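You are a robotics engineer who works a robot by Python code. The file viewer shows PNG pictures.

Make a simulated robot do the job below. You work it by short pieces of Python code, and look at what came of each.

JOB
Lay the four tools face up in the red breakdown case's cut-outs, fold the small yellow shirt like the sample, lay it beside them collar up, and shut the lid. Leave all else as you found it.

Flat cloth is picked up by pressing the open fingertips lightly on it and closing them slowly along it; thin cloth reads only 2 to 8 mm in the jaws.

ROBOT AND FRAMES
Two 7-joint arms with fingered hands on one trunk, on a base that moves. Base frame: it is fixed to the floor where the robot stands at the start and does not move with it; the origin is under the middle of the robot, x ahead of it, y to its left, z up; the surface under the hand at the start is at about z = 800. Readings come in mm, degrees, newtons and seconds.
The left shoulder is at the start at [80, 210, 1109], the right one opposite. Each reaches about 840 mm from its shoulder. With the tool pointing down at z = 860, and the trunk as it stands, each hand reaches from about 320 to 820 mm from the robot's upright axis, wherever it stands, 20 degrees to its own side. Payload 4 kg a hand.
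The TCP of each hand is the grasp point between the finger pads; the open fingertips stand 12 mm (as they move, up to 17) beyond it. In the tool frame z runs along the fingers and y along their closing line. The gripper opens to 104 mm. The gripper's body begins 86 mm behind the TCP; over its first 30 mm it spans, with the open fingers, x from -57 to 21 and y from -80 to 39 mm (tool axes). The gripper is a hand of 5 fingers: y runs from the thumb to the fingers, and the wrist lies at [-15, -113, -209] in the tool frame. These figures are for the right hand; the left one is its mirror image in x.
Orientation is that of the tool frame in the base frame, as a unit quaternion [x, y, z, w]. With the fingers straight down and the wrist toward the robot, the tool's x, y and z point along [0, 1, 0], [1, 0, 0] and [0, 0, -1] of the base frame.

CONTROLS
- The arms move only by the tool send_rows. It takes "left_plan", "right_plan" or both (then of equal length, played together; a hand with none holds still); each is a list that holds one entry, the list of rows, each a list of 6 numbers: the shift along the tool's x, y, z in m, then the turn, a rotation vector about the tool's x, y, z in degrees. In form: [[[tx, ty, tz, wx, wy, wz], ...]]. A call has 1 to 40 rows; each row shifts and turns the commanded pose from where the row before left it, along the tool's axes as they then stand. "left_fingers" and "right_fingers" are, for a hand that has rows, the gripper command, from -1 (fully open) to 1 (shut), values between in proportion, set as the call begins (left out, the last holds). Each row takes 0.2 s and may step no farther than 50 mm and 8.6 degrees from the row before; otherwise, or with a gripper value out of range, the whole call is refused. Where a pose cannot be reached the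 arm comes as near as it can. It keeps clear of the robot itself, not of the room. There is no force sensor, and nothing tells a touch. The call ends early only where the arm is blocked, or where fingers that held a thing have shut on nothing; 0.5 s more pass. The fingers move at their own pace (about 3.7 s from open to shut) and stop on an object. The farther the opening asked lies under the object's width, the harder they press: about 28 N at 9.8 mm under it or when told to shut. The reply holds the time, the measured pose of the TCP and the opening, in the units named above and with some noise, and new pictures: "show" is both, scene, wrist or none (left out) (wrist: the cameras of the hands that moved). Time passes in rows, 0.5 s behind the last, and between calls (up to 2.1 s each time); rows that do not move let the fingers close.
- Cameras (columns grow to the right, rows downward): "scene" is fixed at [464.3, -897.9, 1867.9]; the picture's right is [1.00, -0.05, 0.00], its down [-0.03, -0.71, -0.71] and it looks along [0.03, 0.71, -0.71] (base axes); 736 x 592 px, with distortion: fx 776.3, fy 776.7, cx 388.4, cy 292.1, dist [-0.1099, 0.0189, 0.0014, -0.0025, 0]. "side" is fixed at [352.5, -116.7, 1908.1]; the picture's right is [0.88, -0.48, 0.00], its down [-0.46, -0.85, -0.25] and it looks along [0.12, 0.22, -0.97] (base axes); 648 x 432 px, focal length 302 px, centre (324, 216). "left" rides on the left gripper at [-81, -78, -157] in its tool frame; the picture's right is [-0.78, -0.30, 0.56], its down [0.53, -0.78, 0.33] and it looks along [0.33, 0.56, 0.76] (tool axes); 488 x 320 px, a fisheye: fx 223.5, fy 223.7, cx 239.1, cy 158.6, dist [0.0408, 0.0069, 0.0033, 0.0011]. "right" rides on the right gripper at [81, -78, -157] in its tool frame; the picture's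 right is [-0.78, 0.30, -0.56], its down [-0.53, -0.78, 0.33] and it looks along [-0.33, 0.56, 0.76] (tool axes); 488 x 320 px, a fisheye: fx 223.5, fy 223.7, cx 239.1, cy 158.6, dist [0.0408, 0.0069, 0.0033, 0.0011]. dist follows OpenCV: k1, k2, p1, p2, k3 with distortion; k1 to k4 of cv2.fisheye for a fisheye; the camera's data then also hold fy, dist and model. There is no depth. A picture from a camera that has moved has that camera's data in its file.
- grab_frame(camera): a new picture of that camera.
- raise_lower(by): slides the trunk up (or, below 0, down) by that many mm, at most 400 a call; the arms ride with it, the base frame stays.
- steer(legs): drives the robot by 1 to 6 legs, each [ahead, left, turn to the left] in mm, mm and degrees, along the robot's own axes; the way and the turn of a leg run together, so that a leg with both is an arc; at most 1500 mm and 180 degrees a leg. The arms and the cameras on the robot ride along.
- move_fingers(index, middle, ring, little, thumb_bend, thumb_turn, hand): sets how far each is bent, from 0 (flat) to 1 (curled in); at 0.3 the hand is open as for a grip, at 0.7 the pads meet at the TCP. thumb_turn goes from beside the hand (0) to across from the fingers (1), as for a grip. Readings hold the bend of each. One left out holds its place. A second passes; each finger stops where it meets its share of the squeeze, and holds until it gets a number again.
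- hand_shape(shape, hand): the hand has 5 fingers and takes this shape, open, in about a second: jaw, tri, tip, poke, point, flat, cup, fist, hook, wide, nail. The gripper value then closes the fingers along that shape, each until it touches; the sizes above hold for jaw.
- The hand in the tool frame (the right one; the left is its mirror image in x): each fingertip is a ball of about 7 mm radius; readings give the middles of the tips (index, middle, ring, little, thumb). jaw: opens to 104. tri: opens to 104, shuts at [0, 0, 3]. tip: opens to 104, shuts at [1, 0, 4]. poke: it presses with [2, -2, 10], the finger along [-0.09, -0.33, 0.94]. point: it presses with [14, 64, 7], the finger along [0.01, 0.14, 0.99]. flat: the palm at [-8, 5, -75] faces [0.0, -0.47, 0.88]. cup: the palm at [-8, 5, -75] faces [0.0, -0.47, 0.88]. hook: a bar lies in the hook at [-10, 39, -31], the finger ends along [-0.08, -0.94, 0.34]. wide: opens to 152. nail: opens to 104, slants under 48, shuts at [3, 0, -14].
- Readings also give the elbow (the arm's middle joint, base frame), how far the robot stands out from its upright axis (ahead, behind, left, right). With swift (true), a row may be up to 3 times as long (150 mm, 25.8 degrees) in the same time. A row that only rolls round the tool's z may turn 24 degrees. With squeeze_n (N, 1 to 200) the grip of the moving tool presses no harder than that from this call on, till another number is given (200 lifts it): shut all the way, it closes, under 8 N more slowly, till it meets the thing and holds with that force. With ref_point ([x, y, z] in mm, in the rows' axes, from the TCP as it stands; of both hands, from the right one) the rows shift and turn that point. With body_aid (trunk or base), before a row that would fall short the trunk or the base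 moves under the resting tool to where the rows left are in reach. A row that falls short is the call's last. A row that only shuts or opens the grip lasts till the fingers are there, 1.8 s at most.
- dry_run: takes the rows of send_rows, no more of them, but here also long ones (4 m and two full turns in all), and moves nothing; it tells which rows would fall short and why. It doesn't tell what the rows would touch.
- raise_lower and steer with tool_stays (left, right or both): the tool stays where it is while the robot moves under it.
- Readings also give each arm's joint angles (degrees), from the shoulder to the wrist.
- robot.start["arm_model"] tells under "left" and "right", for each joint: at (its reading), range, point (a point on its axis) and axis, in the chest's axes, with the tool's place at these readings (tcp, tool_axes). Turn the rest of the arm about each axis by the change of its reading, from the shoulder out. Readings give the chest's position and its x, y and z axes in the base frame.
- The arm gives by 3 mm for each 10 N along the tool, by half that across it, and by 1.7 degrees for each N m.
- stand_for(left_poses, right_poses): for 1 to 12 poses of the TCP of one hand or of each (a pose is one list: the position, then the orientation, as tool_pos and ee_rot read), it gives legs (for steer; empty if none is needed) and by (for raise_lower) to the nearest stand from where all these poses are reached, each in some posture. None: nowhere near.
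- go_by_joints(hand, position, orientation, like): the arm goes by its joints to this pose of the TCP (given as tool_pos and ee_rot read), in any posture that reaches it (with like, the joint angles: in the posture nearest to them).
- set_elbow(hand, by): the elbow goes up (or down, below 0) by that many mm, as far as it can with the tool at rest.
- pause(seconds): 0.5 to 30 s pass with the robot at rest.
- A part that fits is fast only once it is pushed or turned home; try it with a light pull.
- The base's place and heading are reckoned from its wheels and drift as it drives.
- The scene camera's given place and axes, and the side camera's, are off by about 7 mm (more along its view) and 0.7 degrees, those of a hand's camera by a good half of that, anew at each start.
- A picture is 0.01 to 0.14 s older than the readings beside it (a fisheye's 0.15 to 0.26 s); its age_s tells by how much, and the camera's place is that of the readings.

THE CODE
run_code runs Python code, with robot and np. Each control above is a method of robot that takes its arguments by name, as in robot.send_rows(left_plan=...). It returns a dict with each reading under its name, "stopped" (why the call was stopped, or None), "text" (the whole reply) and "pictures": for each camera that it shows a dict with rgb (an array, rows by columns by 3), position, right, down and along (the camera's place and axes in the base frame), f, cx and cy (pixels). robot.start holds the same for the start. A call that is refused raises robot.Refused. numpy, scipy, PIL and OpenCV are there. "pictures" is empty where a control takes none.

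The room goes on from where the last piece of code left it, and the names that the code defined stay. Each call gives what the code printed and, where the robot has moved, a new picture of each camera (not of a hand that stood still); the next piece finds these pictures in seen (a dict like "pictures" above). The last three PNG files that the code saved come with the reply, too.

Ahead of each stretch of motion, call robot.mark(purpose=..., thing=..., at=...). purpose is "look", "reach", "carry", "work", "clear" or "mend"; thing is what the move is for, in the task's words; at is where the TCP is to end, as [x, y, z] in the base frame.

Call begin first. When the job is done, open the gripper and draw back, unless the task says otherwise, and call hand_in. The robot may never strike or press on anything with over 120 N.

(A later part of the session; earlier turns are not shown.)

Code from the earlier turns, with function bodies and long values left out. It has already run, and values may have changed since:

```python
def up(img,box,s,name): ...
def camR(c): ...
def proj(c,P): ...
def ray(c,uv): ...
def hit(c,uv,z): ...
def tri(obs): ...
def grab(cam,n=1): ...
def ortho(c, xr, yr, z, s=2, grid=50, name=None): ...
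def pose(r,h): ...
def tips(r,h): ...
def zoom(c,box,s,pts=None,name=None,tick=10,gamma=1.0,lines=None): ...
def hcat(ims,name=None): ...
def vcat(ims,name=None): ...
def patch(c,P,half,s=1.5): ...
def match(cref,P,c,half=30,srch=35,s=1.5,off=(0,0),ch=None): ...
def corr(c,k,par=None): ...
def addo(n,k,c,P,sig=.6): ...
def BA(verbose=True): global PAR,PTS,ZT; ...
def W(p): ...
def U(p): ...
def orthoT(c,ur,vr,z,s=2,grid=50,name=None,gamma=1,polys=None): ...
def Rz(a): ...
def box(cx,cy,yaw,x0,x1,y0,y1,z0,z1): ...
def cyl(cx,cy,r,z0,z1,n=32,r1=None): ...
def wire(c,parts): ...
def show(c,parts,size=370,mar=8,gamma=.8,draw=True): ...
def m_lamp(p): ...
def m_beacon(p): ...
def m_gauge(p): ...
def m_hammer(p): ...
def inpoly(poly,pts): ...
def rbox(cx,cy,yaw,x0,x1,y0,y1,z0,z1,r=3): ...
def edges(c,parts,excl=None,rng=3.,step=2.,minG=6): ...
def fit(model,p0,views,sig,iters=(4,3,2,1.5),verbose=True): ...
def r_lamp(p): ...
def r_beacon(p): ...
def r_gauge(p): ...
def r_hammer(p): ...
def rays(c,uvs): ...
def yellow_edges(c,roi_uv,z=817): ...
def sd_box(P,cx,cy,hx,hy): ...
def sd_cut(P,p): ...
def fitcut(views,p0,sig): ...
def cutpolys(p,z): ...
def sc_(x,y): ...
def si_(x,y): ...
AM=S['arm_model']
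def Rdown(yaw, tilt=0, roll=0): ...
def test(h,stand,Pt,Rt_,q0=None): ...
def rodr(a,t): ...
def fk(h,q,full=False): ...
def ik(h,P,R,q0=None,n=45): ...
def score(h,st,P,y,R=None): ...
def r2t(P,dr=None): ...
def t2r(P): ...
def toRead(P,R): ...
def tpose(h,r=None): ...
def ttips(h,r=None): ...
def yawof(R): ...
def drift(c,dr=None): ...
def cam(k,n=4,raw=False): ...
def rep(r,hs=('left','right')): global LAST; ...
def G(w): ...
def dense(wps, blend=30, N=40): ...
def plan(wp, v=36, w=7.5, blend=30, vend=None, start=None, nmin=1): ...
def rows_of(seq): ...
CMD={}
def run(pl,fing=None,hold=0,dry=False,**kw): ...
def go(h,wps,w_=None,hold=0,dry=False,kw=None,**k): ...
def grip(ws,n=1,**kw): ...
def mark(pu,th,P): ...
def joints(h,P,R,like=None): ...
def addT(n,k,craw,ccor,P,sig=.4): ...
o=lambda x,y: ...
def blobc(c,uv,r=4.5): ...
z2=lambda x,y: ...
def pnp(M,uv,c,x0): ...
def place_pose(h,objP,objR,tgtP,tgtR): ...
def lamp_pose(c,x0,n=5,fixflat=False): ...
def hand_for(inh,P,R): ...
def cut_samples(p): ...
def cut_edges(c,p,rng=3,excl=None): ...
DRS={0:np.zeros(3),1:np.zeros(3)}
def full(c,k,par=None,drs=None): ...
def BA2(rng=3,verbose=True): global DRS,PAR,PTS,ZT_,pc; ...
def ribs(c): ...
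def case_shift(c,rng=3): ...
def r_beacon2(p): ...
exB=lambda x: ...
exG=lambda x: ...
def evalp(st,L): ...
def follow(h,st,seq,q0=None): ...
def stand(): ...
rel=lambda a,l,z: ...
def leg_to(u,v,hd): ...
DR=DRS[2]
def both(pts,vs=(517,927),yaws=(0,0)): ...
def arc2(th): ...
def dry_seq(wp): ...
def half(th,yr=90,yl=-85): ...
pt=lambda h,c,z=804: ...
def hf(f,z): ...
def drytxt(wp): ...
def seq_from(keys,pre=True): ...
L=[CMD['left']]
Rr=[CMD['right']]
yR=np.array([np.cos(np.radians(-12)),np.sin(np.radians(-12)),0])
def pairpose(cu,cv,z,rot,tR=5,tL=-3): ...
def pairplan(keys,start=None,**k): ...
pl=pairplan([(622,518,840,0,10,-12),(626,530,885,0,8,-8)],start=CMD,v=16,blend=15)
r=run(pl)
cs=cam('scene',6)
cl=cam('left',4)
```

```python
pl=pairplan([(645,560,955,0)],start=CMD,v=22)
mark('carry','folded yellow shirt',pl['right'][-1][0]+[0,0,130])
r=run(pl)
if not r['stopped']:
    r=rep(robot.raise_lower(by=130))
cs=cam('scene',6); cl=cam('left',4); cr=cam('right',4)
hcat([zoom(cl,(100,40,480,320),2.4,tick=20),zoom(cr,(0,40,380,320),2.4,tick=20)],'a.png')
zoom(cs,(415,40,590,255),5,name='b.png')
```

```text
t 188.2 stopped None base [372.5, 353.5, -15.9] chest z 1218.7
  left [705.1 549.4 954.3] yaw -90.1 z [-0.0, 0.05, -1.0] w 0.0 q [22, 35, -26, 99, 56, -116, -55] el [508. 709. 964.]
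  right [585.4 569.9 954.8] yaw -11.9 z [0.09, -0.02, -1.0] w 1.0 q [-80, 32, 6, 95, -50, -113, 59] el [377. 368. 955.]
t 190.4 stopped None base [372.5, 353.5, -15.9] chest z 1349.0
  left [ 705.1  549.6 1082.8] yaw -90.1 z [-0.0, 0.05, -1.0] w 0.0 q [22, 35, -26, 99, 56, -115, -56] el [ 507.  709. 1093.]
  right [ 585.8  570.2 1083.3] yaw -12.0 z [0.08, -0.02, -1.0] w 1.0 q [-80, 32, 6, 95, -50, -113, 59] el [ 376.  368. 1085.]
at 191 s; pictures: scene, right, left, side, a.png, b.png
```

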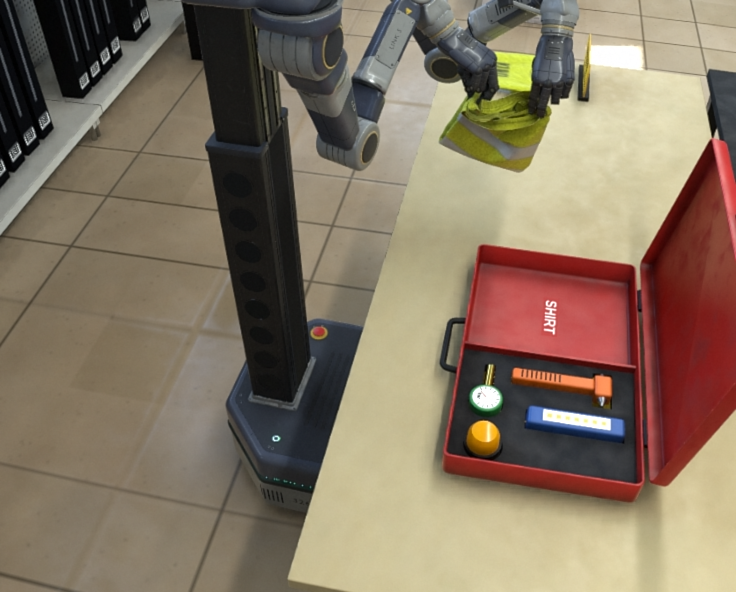

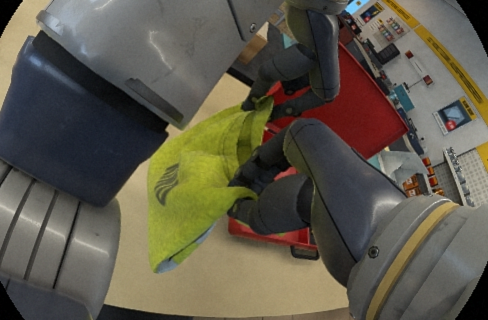

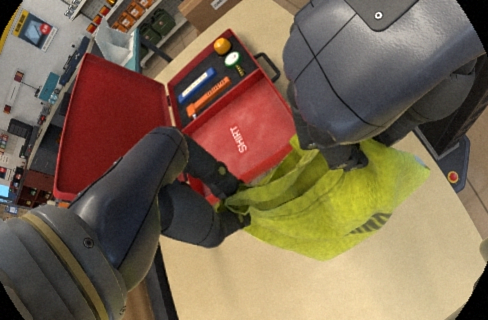

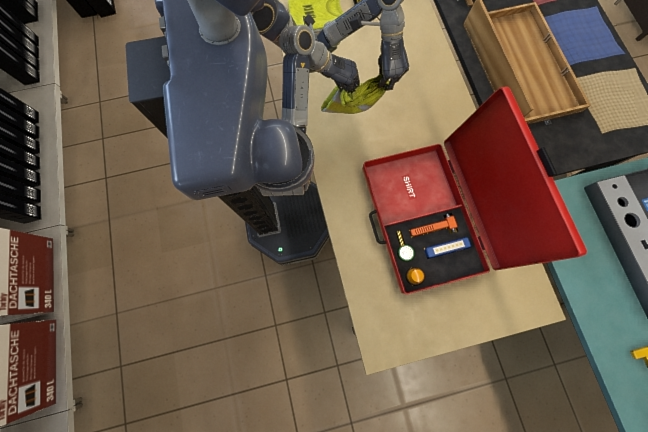

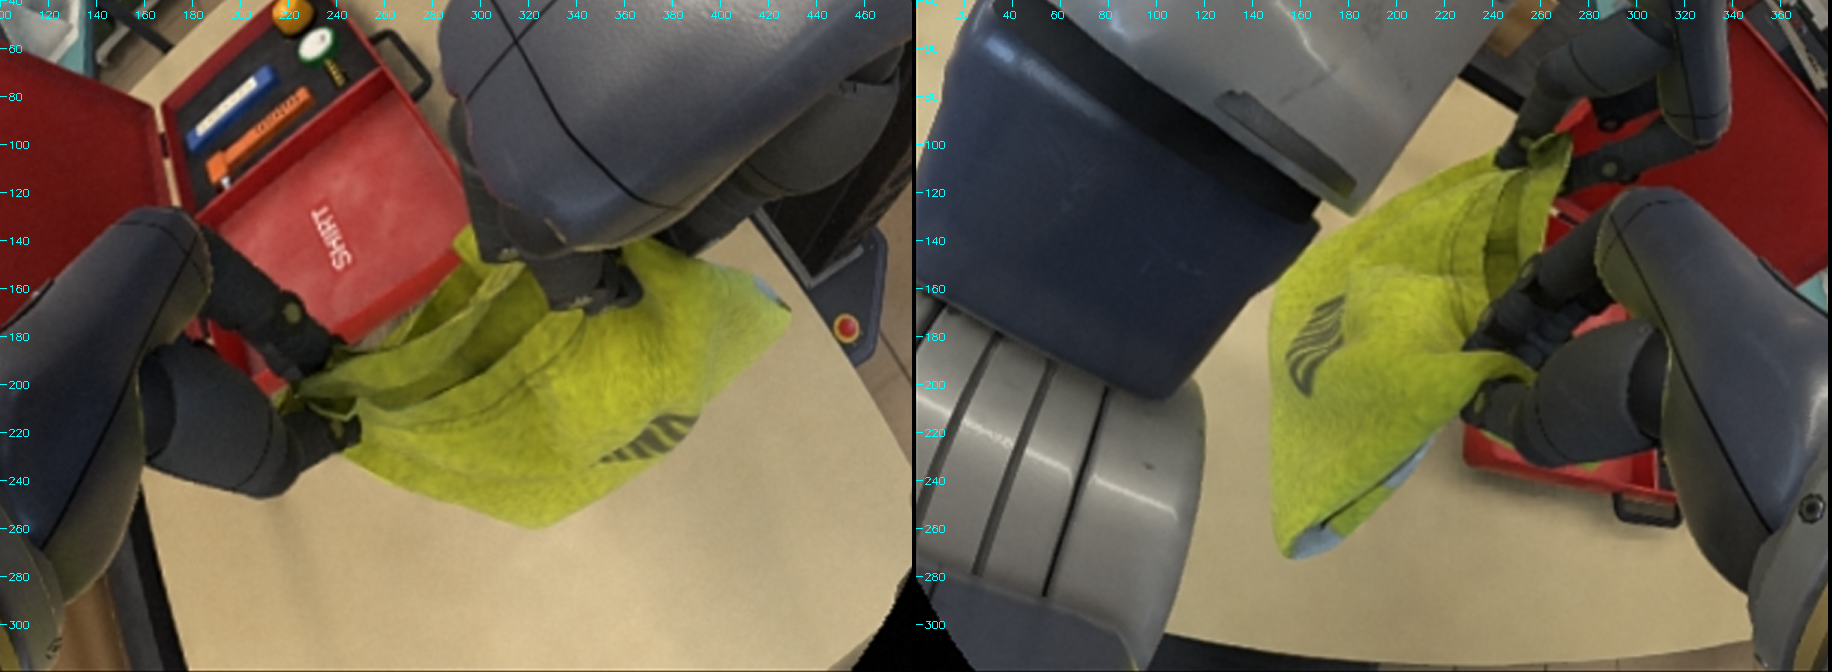

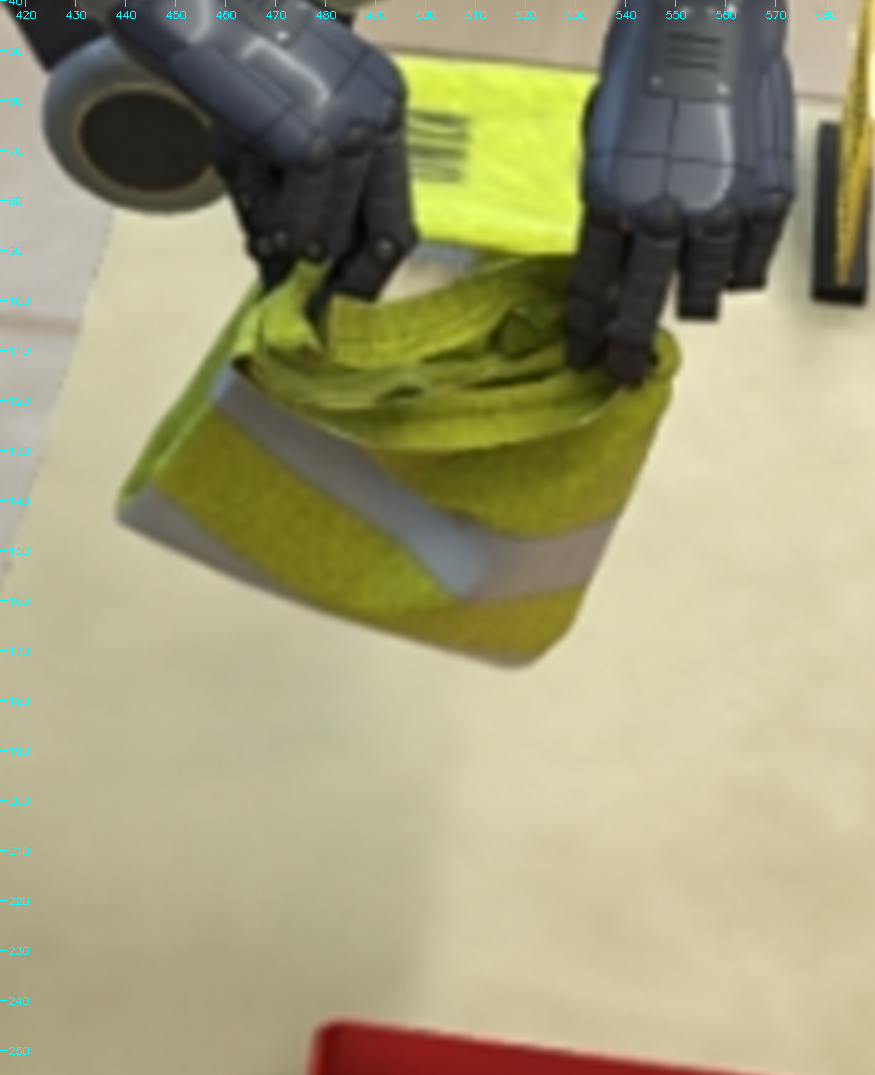

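```python
cd=cam('side',6)
for nm,obs in [('near',[(cs,(438.5,142)),(cl,(429,170)),(cr,(156,271))]),('far',[(cs,(520,172)),(cl,(322,259))]),('nearTopHem',[(cs,(462,112))])]:
    if len(obs)>1:
        o=tri(obs); print(nm,o, U(o[0] if isinstance(o,tuple) else o))
zoom(cd,(300,40,420,130),9,name='a.png')
```

```text
near (array([647.3, 445.4, 947.7]), array([0.9, 2.9, 2.4])) [516.2 592.3 947.7]
far (array([833. , 429.9, 876.5]), array([6.1, 6.1])) [699.9 623.5 876.5]
at 192 s; pictures: a.png
```

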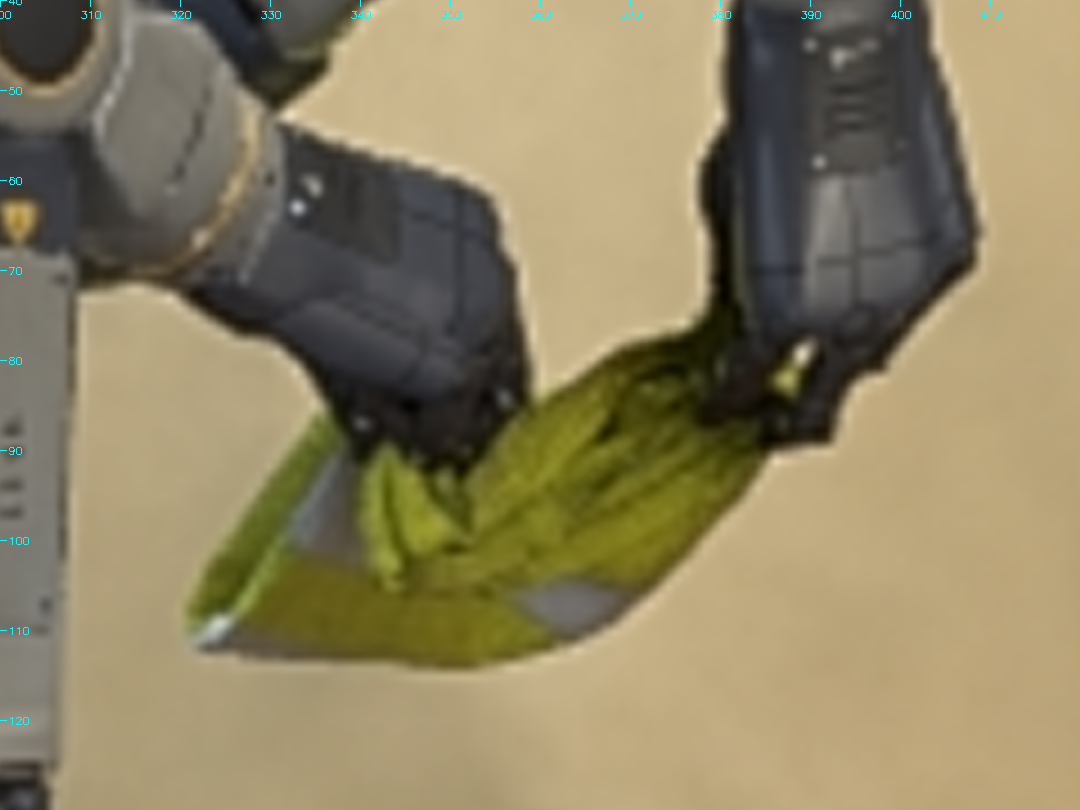

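```python
print(AM['right']['range'])
def lidpose(a,t,yaw=0,r=322,v=150): 
    return (np.array([945-r*np.cos(np.radians(a)),v,857+r*np.sin(np.radians(a))]),Rdown(yaw,t))
def pair2(cu,cv,z,rot,lead,up,yR,yL,tR=5,tL=-3,lat=115):
    Rr=Rz(rot); c=np.array([cu,cv,z],float)
    return {'right':(c+Rr.apply([-lat/2,lead/2,-up/2]),Rdown(yR,tR)),'left':(c+Rr.apply([lat/2,-lead/2,up/2]),Rdown(yL,tL))}
for st in [(255,271,-1.8,240),(245,291,-1.8,240),(235,250,-1.8,240),(255,220,-1.8,240),(255,271,-1.8,160)]:
    for h in ('right','left'):
        for yaw in (0,15 if h=='right' else -15):
            seq=[lidpose(a,np.interp(a,[3.5,103.5],[62,15]),yaw) for a in (103.5,90,70,50,30,15,3.5)]
            print(st,h,yaw,follow(h,st,seq)[0])
    pp=pair2(855,275.5,816,90,40,0,76,-4)
    print('   place',evalp(st,[(h,*pp[h]) for h in pp]))
```

```text
[[-107.0, 107.0], [-66.0, 124.0], [-147.0, 147.0], [2.0, 147.0], [-164.0, 164.0], [-115.0, 115.0], [-172.0, 172.0]]
(255, 271, -1.8, 240) right 0 [31, 48, 39, 25, -19, -130, -132]
(255, 271, -1.8, 240) right 15 [29, 58, 39, 25, -47, -200, -242]
(255, 271, -1.8, 240) left 0 [-51, 35, 28, 29, 32, 26, 14]
(255, 271, -1.8, 240) left -15 [-1, 41, 43, 43, 44, 42, 29]
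   place [-6, 23]
(245, 291, -1.8, 240) right 0 [28, 51, 40, 26, -21, -149, -169]
(245, 291, -1.8, 240) right 15 [25, 58, 41, 23, -29, -168, -198]
(245, 291, -1.8, 240) left 0 [-106, 26, 30, 27, 31, 26, 6]
(245, 291, -1.8, 240) left -15 [-133, 34, 44, 41, 50, 45, 24]
   place [-46, 17]
(235, 250, -1.8, 240) right 0 [20, 50, 44, 30, 4, -48, -35]
(235, 250, -1.8, 240) right 15 [18, 54, 44, 29, 0, -117, -129]
(235, 250, -1.8, 240) left 0 [-25, 33, 31, 30, 36, 30, 19]
(235, 250, -1.8, 240) left -15 [-20, 39, 47, 46, 37, 31, 32]
   place [-122, 17]
(255, 220, -1.8, 240) right 0 [27, 46, 39, 29, 5, -24, -4]
(255, 220, -1.8, 240) right 15 [26, 57, 41, 27, -6, -127, -135]
(255, 220, -1.8, 240) left 0 [8, 43, 29, 33, 47, 39, 27]
(255, 220, -1.8, 240) left -15 [14, 50, 45, 38, 22, 16, 30]
   place [-13, 28]
(255, 271, -1.8, 160) right 0 [29, 42, 34, 17, 4, -103, -160]
(255, 271, -1.8, 160) right 15 [26, 49, 38, 17, 1, -163, -237]
(255, 271, -1.8, 160) left 0 [-154, 33, 22, 21, 30, 29, 24]
(255, 271, -1.8, 160) left -15 [-7, 40, 36, 31, 43, 34, 37]
   place [23, 41]
at 192 s; pictures: none, as the robot has not moved
```

```python
for st in [(262,215,-1.8,155),(265,190,-1.8,155),(270,215,-1.8,180)]:
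    for yaw in (0,-10):
        seq=[lidpose(a,np.interp(a,[3.5,103.5],[62,20]),yaw) for a in (103.5,90,70,50,30,15,3.5)]
        print(st,'left',yaw,follow('left',st,seq)[0])
    pp=pair2(855,275.5,816,90,40,0,76,-4)
    print('   place',evalp(st,[(h,*pp[h]) for h in pp]))
s0=stand()
def drykeys(keys,du,dv):
    wp={'left':[],'right':[]}
    for k,dz in keys:
        pp=pair2(*k)
        for h in wp: wp[h].append((pp[h][0]-[du,dv,dz],pp[h][1]))
    print(drytxt(wp)[:900])
for su,sv in [(265,200),(262,215)]:
    du,dv=su-s0[0],sv-s0[1]
    keys=[((680,305,1085,45,20,20,32,-47),0),((712,275,1085,90,10,40,76,-4),0),
          ((760,275,955,90,22,32,76,-4),-90),((805,275,910,90,30,24,76,-4),-90),((840,275,862,90,38,12,76,-4),-90),((855,275,816,90,40,0,76,-4),-90)]
    drykeys(keys,du,dv)
```

```text
(262, 215, -1.8, 155) left 0 [19, 36, 21, 26, 40, 43, 33]
(262, 215, -1.8, 155) left -10 [23, 44, 31, 32, 32, 18, 17]
   place [24, 47]
(265, 190, -1.8, 155) left 0 [26, 36, 21, 27, 38, 48, 37]
(265, 190, -1.8, 155) left -10 [29, 43, 32, 27, 24, 10, 9]
   place [23, 49]
(270, 215, -1.8, 180) left 0 [24, 37, 22, 29, 43, 42, 27]
(270, 215, -1.8, 180) left -10 [28, 45, 32, 32, 27, 16, 19]
   place [21, 45]
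every row is in reach
every row is in reach
at 192 s; pictures: scene, side
```

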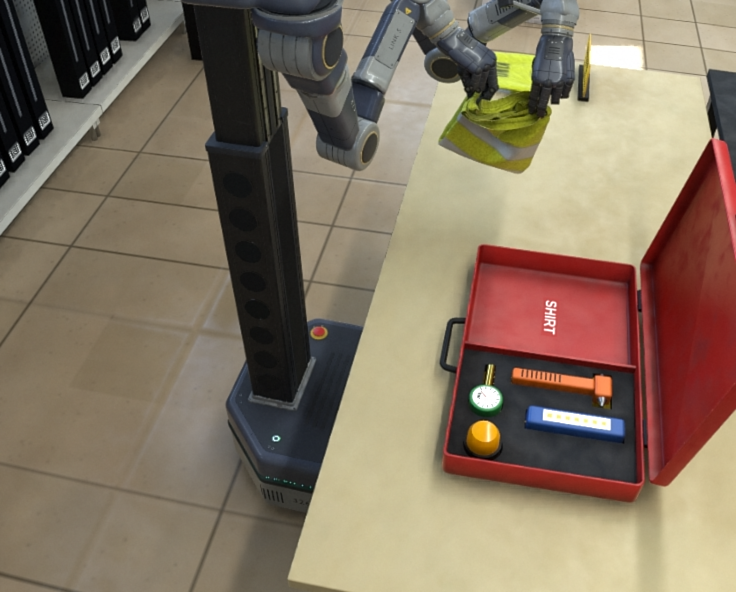

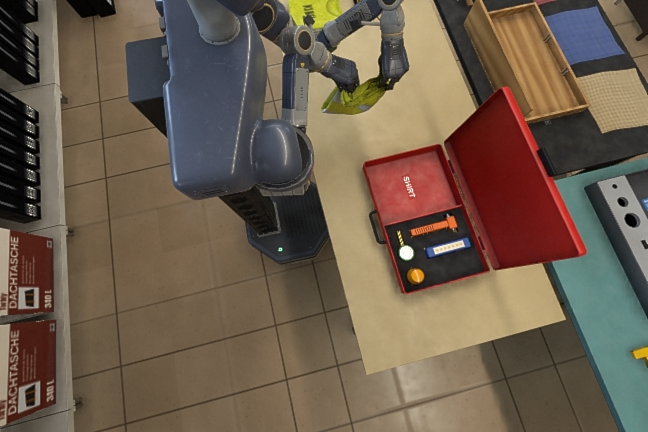

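```python
def pair2plan(keys,start=None,**k):
    wp={'left':[],'right':[]}
    for kk in keys:
        pp=pair2(*kk)
        for h in wp: wp[h].append(pp[h])
    return plan(wp,start=start,**k)
mark('carry','folded yellow shirt',(707,218,1065))
r=rep(robot.steer(legs=[leg_to(265,200,-1.8)])); print(stand())
if not r['stopped']:
    pl=pair2plan([(680,300,1085,45,18,22,32,-47),(712,275,1085,90,10,40,76,-4)],v=25,w=6.5,blend=20,vend=.15)
    d=run(pl,dry=True)
    if 'every row' in d['text']:
        r=run(pl,hold=1)
cs=cam('scene',6); cd=cam('side',6); cl=cam('left',4); cr=cam('right',4)
hcat([zoom(cl,(60,20,480,320),2.2,tick=20),zoom(cr,(0,20,420,320),2.2,tick=20)],'a.png')
hcat([zoom(cs,(430,100,670,400),3.5,tick=20),zoom(cd,(330,90,480,260),6,tick=20)],'b.png')
```

```text
t 193.9 stopped None base [307.0, 123.3, -15.7] chest z 1349.0
  left [ 695.1  310.4 1083.7] yaw -90.1 z [-0.0, 0.05, -1.0] w 0.0 q [22, 35, -26, 99, 56, -115, -56] el [ 498.  472. 1094.]
  right [ 575.1  330.8 1084.3] yaw -12.0 z [0.08, -0.02, -1.0] w 1.0 q [-80, 32, 6, 95, -50, -113, 59] el [ 367.  130. 1085.]
[np.float64(267.55575601462846), np.float64(201.76808990560616), np.float64(-1.61514868690095), 239.5999999999999]
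17 rows: every row is in reach
left fingertips at the last pose, as now bent (base frame): [[771.0, 132.0, 1101.0], [782.0, 148.0, 1100.0], [782.0, 166.0, 1171.0], [785.0, 177.0, 1177.0], [761.0, 147.0, 1103.0]]
right fingertips at the last pose, as now bent (base frame): [[738.0, 43.0, 1062.0], [752.0, 36.0, 1062.0], [754.0, 11.0, 1131.0], [764.0, 4.0, 1136.0], [736.0, 24.0, 1062.0]]
t 197.9 stopped None base [307.0, 123.4, -15.7] chest z 1349.0
  left [ 716.6  333.2 1104.6] yaw -4.2 z [-0.05, 0.0, -1.0] w 0.0 q [22, 29, -38, 120, 10, -109, 21] el [ 471.  466. 1079.]
  right [ 707.4  218.2 1065.4] yaw 75.9 z [0.02, 0.08, -1.0] w 0.2 q [-34, 30, 21, 96, 27, -103, -53] el [ 450.   66. 1081.]
at 198 s; pictures: scene, right, left, side, a.png, b.png
```

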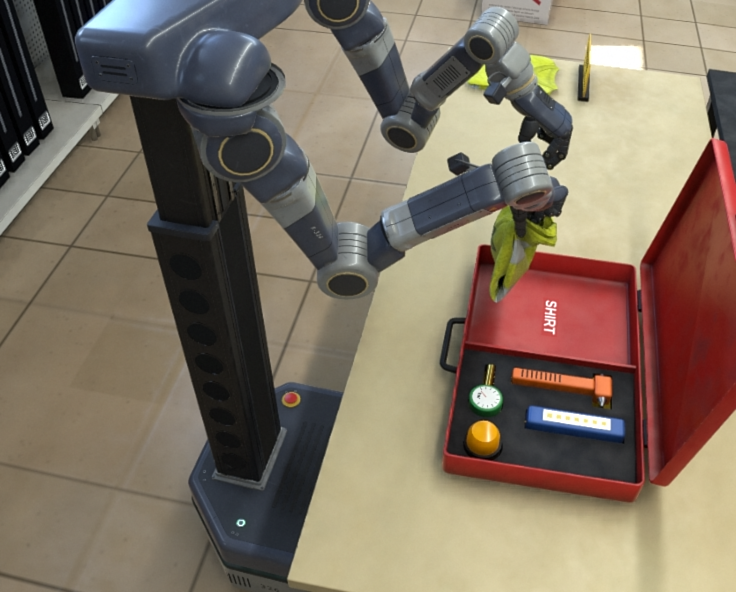

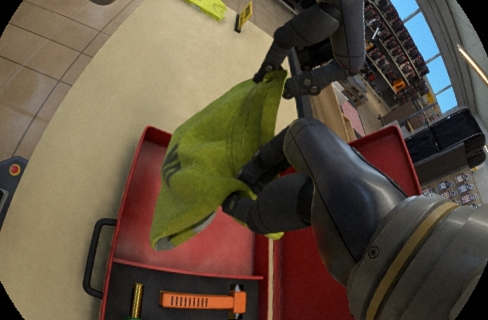

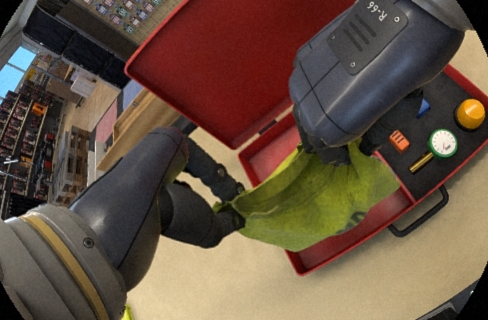

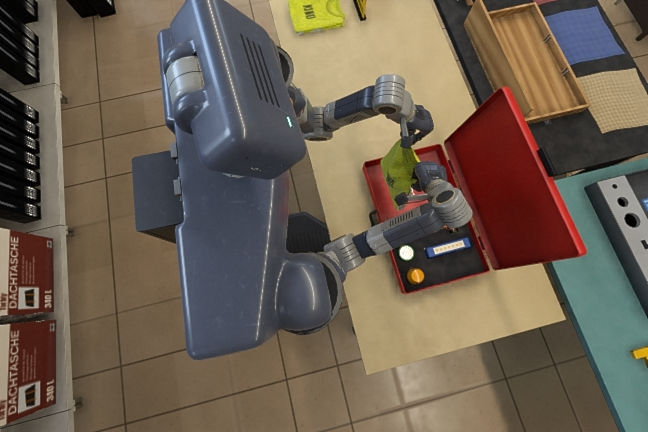

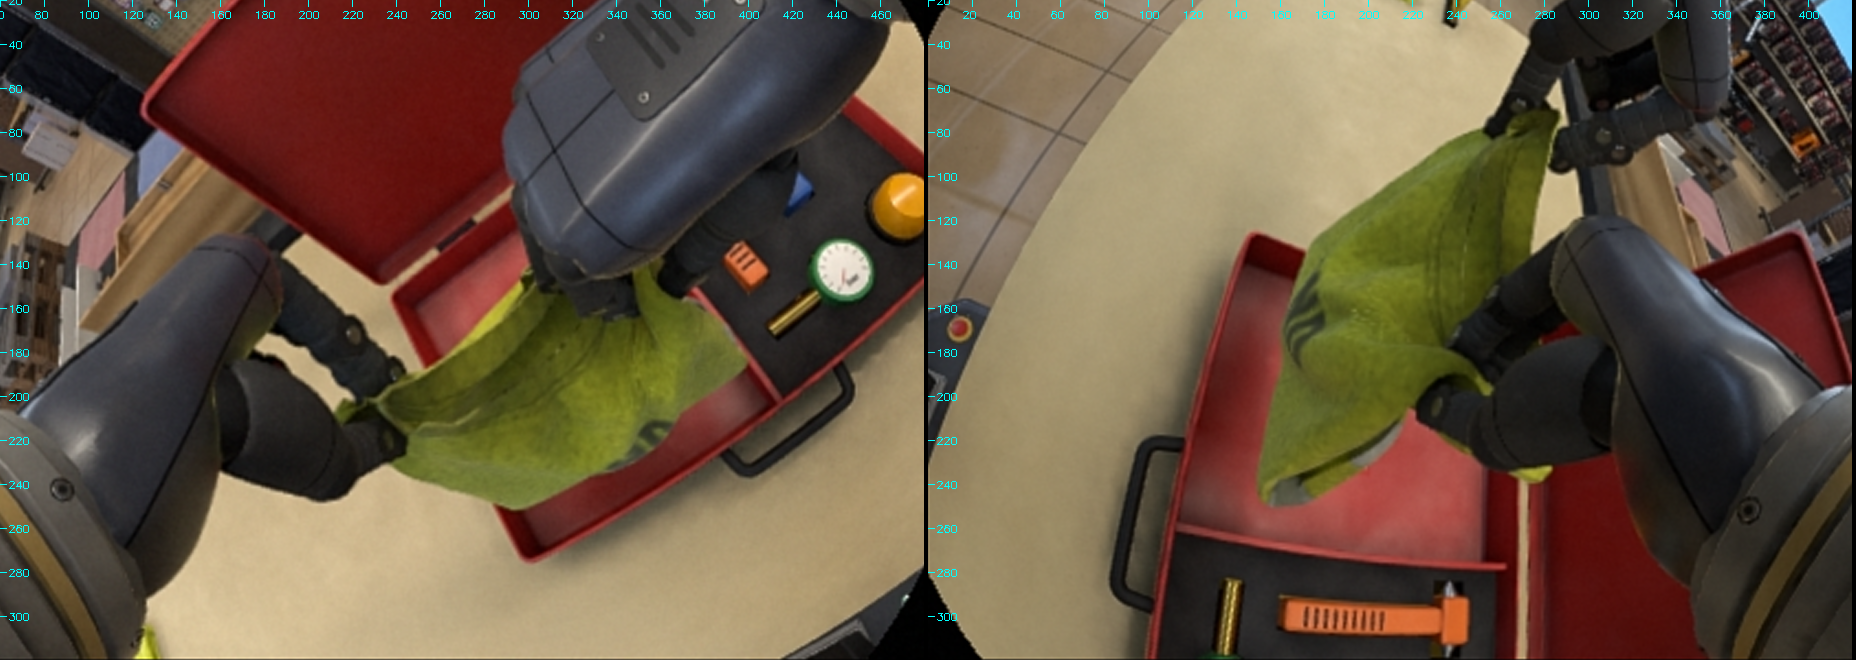

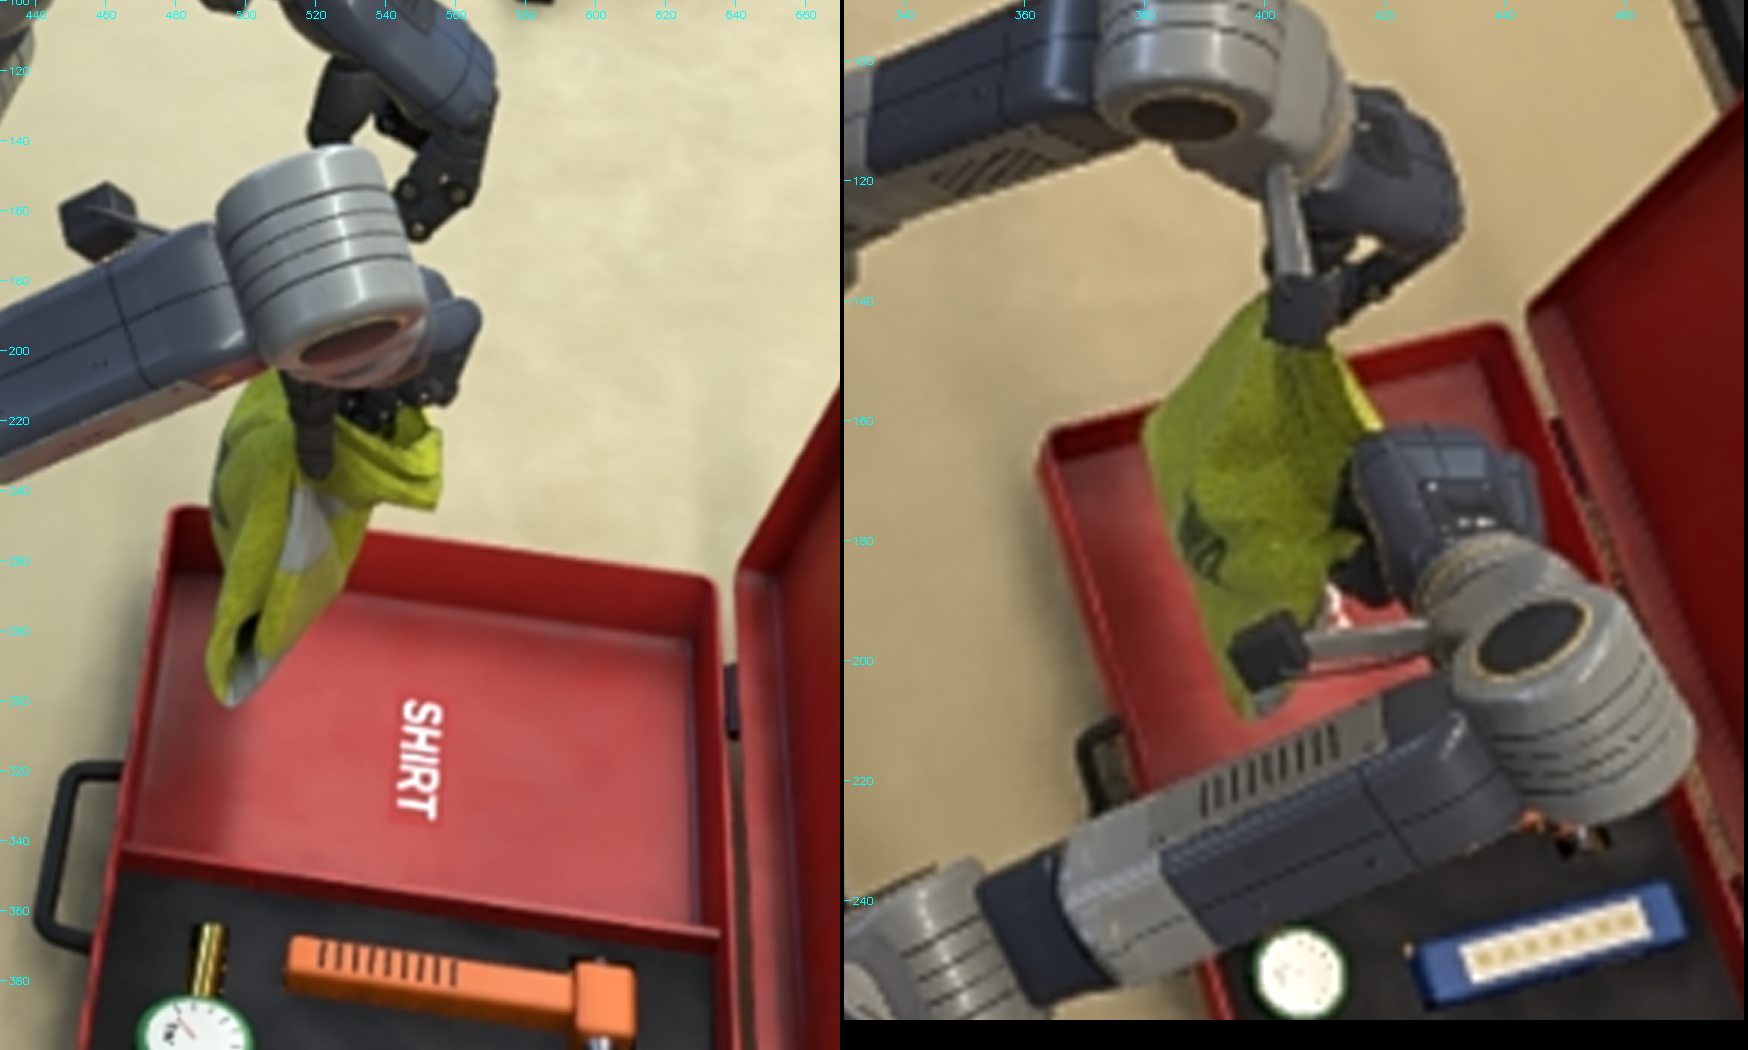

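```python
print(DR, DRS)
for nm,obs in [('right corner',[(cs,(495,300)),(cl,(398,183)),(cr,(156,247)),(cd,(398,208))]),('left corner',[(cl,(295,250)),(cr,(175,130)),(cd,(380.5,161))])]:
    o=tri(obs); print(nm,U(o[0]),o[1])
rim=[[633,-97,853],[938,-97,853],[938,400,853],[633,400,853],[633,-97,853]]
def seg(P,n=20):
    P=np.array(P,float); return np.vstack([np.linspace(P[i],P[i+1],n) for i in range(len(P)-1)])
ls=lambda c:[proj(c,W(seg(rim))),proj(c,W(seg([[636,147,842],[935,147,842]])))]
hcat([zoom(cl,(200,40,488,290),3,lines=ls(cl),tick=20),zoom(cr,(70,110,300,320),3.6,lines=ls(cr),tick=20)],'a.png')
hcat([zoom(cs,(430,230,670,510),3,lines=ls(cs),tick=20),zoom(cd,(350,130,500,300),5,lines=ls(cd),tick=20)],'b.png')
for c in (cl,cr,cs,cd):
    try: case_shift(c,4)
    except Exception as e: print(e)
```

```text
[ 1.6  3.4 -0.3] {0: array([0., 0., 0.]), 1: array([ 2.7, -0.9, -0. ]), 2: array([ 1.6,  3.4, -0.3])}
right corner [679.1 179.4 924.6] [1.2 5.  2.2 3.1]
left corner [672.5 358.4 931.8] [3.4 2.3 4. ]
case shift [2.19, -2.08, 0.3, -1.17] 20
case shift [2.85, 6.35, 0.03, -0.07] 4
case shift [0.3, 1.26, 0.0, 0.32] 12
case shift [4.98, -1.28, 0.0, 0.09] 17
at 198 s; pictures: a.png, b.png
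```

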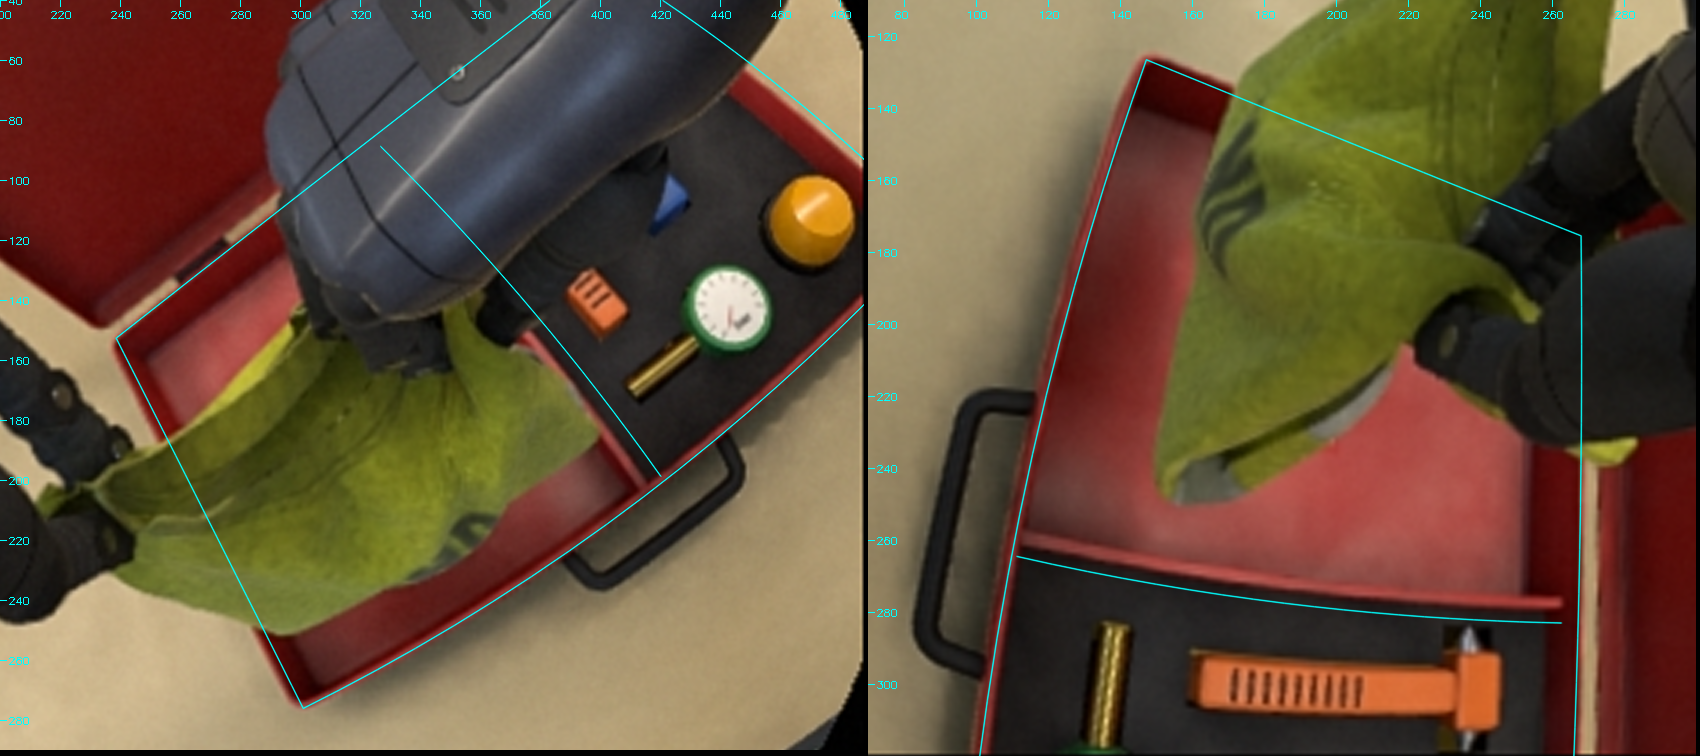

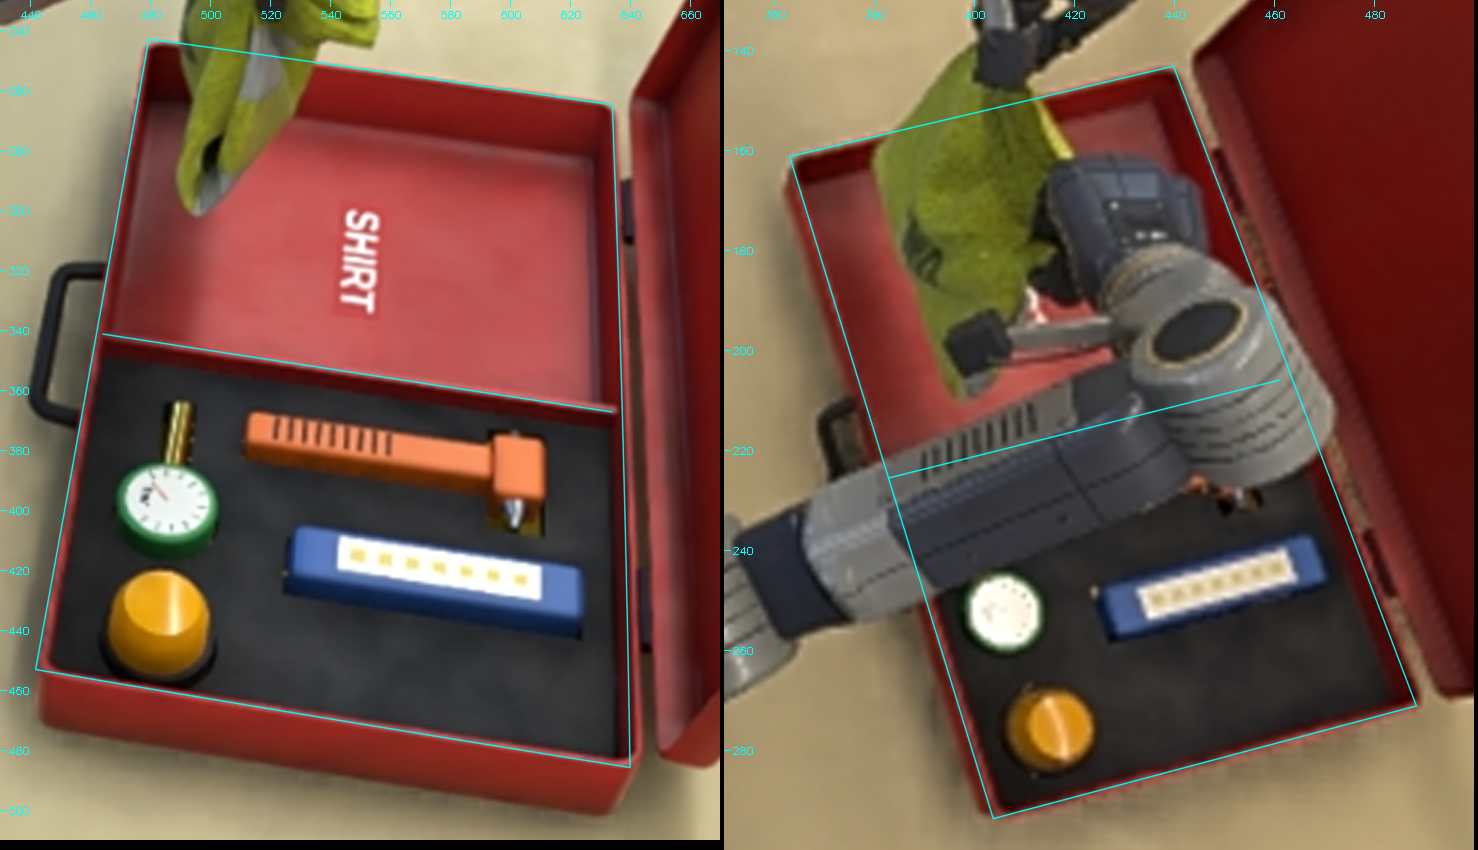

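```python
rl=cam('left',6,raw=True); rr=cam('right',6,raw=True)
# render the scene camera's view of chosen planes and compare with the hand cameras' views
def cmp(dr,z,ur,vr,s=2.2):
    return [orthoT(c,ur,vr,z,s,50) for c in (cs,corr(drift(rl,dr),'left'),corr(drift(rr,dr),'right'))]
hcat(cmp(DR,846,(590,950),(-20,240)),'a.png')
hcat(cmp(DR,853,(590,950),(300,430)),'b.png')
```

```text
at 201 s; pictures: a.png, b.png
```

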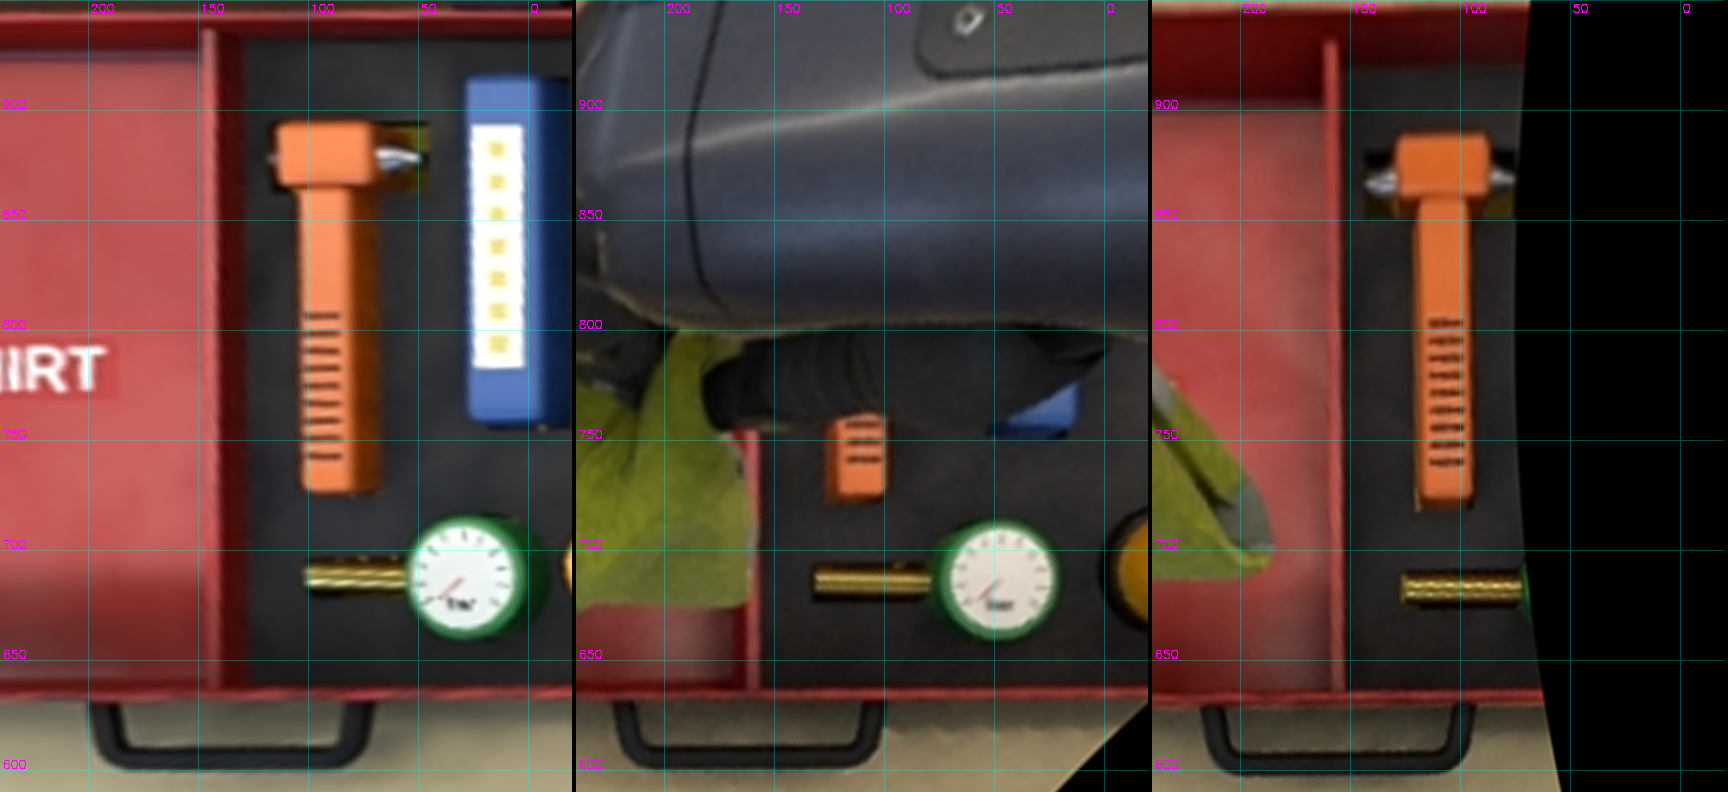

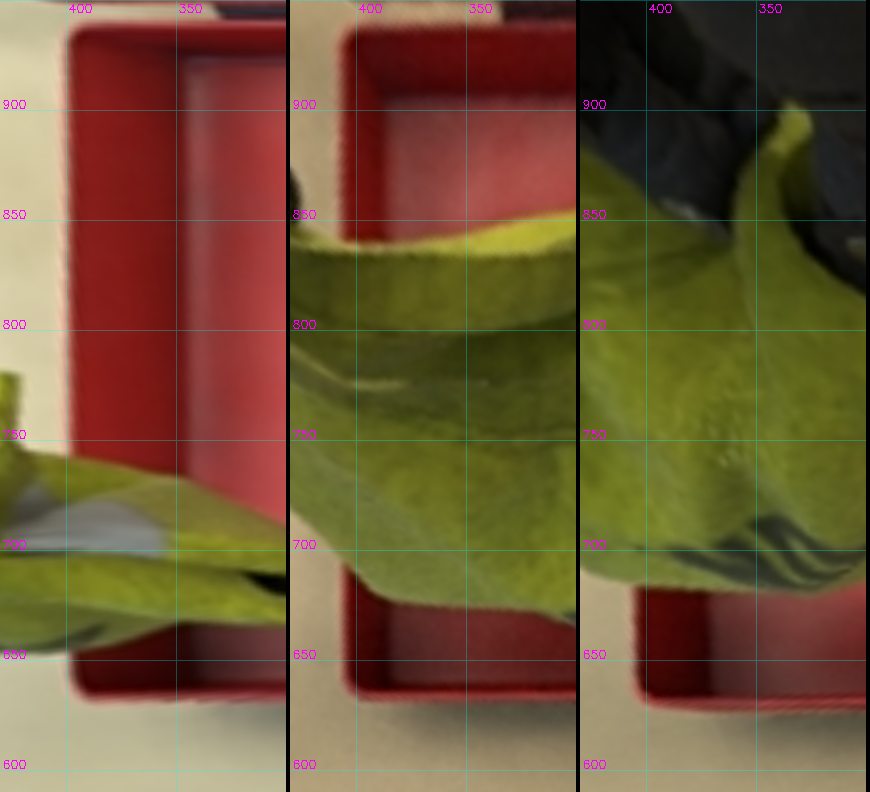

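```python
DRS[3]=np.array([1.1,-2.7,-0.3]); DR=DRS[3]
print(tpose('left')[0],tpose('right')[0],stand())
mark('carry','folded yellow shirt',(830,220,826))
r=rep(robot.raise_lower(by=-90))
keys=[(716,277.5,968,90,12,38,76,-4),(758,277.5,938,90,20,30,76,-4),(802,277.5,895,90,28,20,76,-4),(832,277.5,855,90,33,9,76,-4),(847,277.5,826,90,35,-1,76,-4)]
pl=pair2plan(keys,v=19,blend=15,vend=.15)
d=run(pl,dry=True)
if 'every row' in d['text'] and not r['stopped']:
    r=run(pl)
cs=cam('scene',6); cd=cam('side',6); cl=cam('left',4); cr=cam('right',4)
hcat([zoom(cl,(100,20,488,320),2.4,tick=20),zoom(cr,(0,20,388,320),2.4,tick=20)],'a.png')
hcat([zoom(cs,(440,200,670,400),4,tick=20),zoom(cd,(350,120,480,250),6,tick=20)],'b.png')
```

```text
[ 717.5  327.1 1104.6] [ 708.4  212.1 1065.4] [np.float64(268.5233225013277), np.float64(195.6828124104633), np.float64(-1.5999999999999996), 239.5999999999999]
t 202.3 stopped None base [307.0, 123.4, -15.7] chest z 1259.2
  left [ 717.8  326.8 1015.8] yaw -4.1 z [-0.05, 0.0, -1.0] w 0.0 q [23, 30, -38, 119, 10, -109, 21] el [475. 463. 991.]
  right [707.7 211.9 975.9] yaw 75.9 z [0.02, 0.08, -1.0] w 0.2 q [-35, 30, 23, 96, 27, -103, -54] el [450.  64. 991.]
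17 rows: every row is in reach
left fingertips at the last pose, as now bent (base frame): [[915.0, 108.0, 823.0], [927.0, 121.0, 820.0], [926.0, 138.0, 891.0], [929.0, 150.0, 897.0], [908.0, 125.0, 823.0]]
right fingertips at the last pose, as now bent (base frame): [[861.0, 21.0, 823.0], [871.0, 12.0, 824.0], [874.0, -11.0, 891.0], [884.0, -18.0, 896.0], [852.0, 5.0, 823.0]]
t 206.1 stopped None base [307.0, 123.4, -15.7] chest z 1259.6
  left [864.2 335.8 827.3] yaw -3.8 z [-0.05, 0.01, -1.0] w 0.0 q [20, 31, -40, 72, 9, -63, 17] el [482. 458. 994.]
  right [829.2 219.9 826.5] yaw 75.8 z [0.02, 0.08, -1.0] w 0.2 q [-24, 42, 22, 47, 26, -74, -77] el [ 510.   60. 1024.]
at 207 s; pictures: scene, right, left, side, a.png, b.png
```

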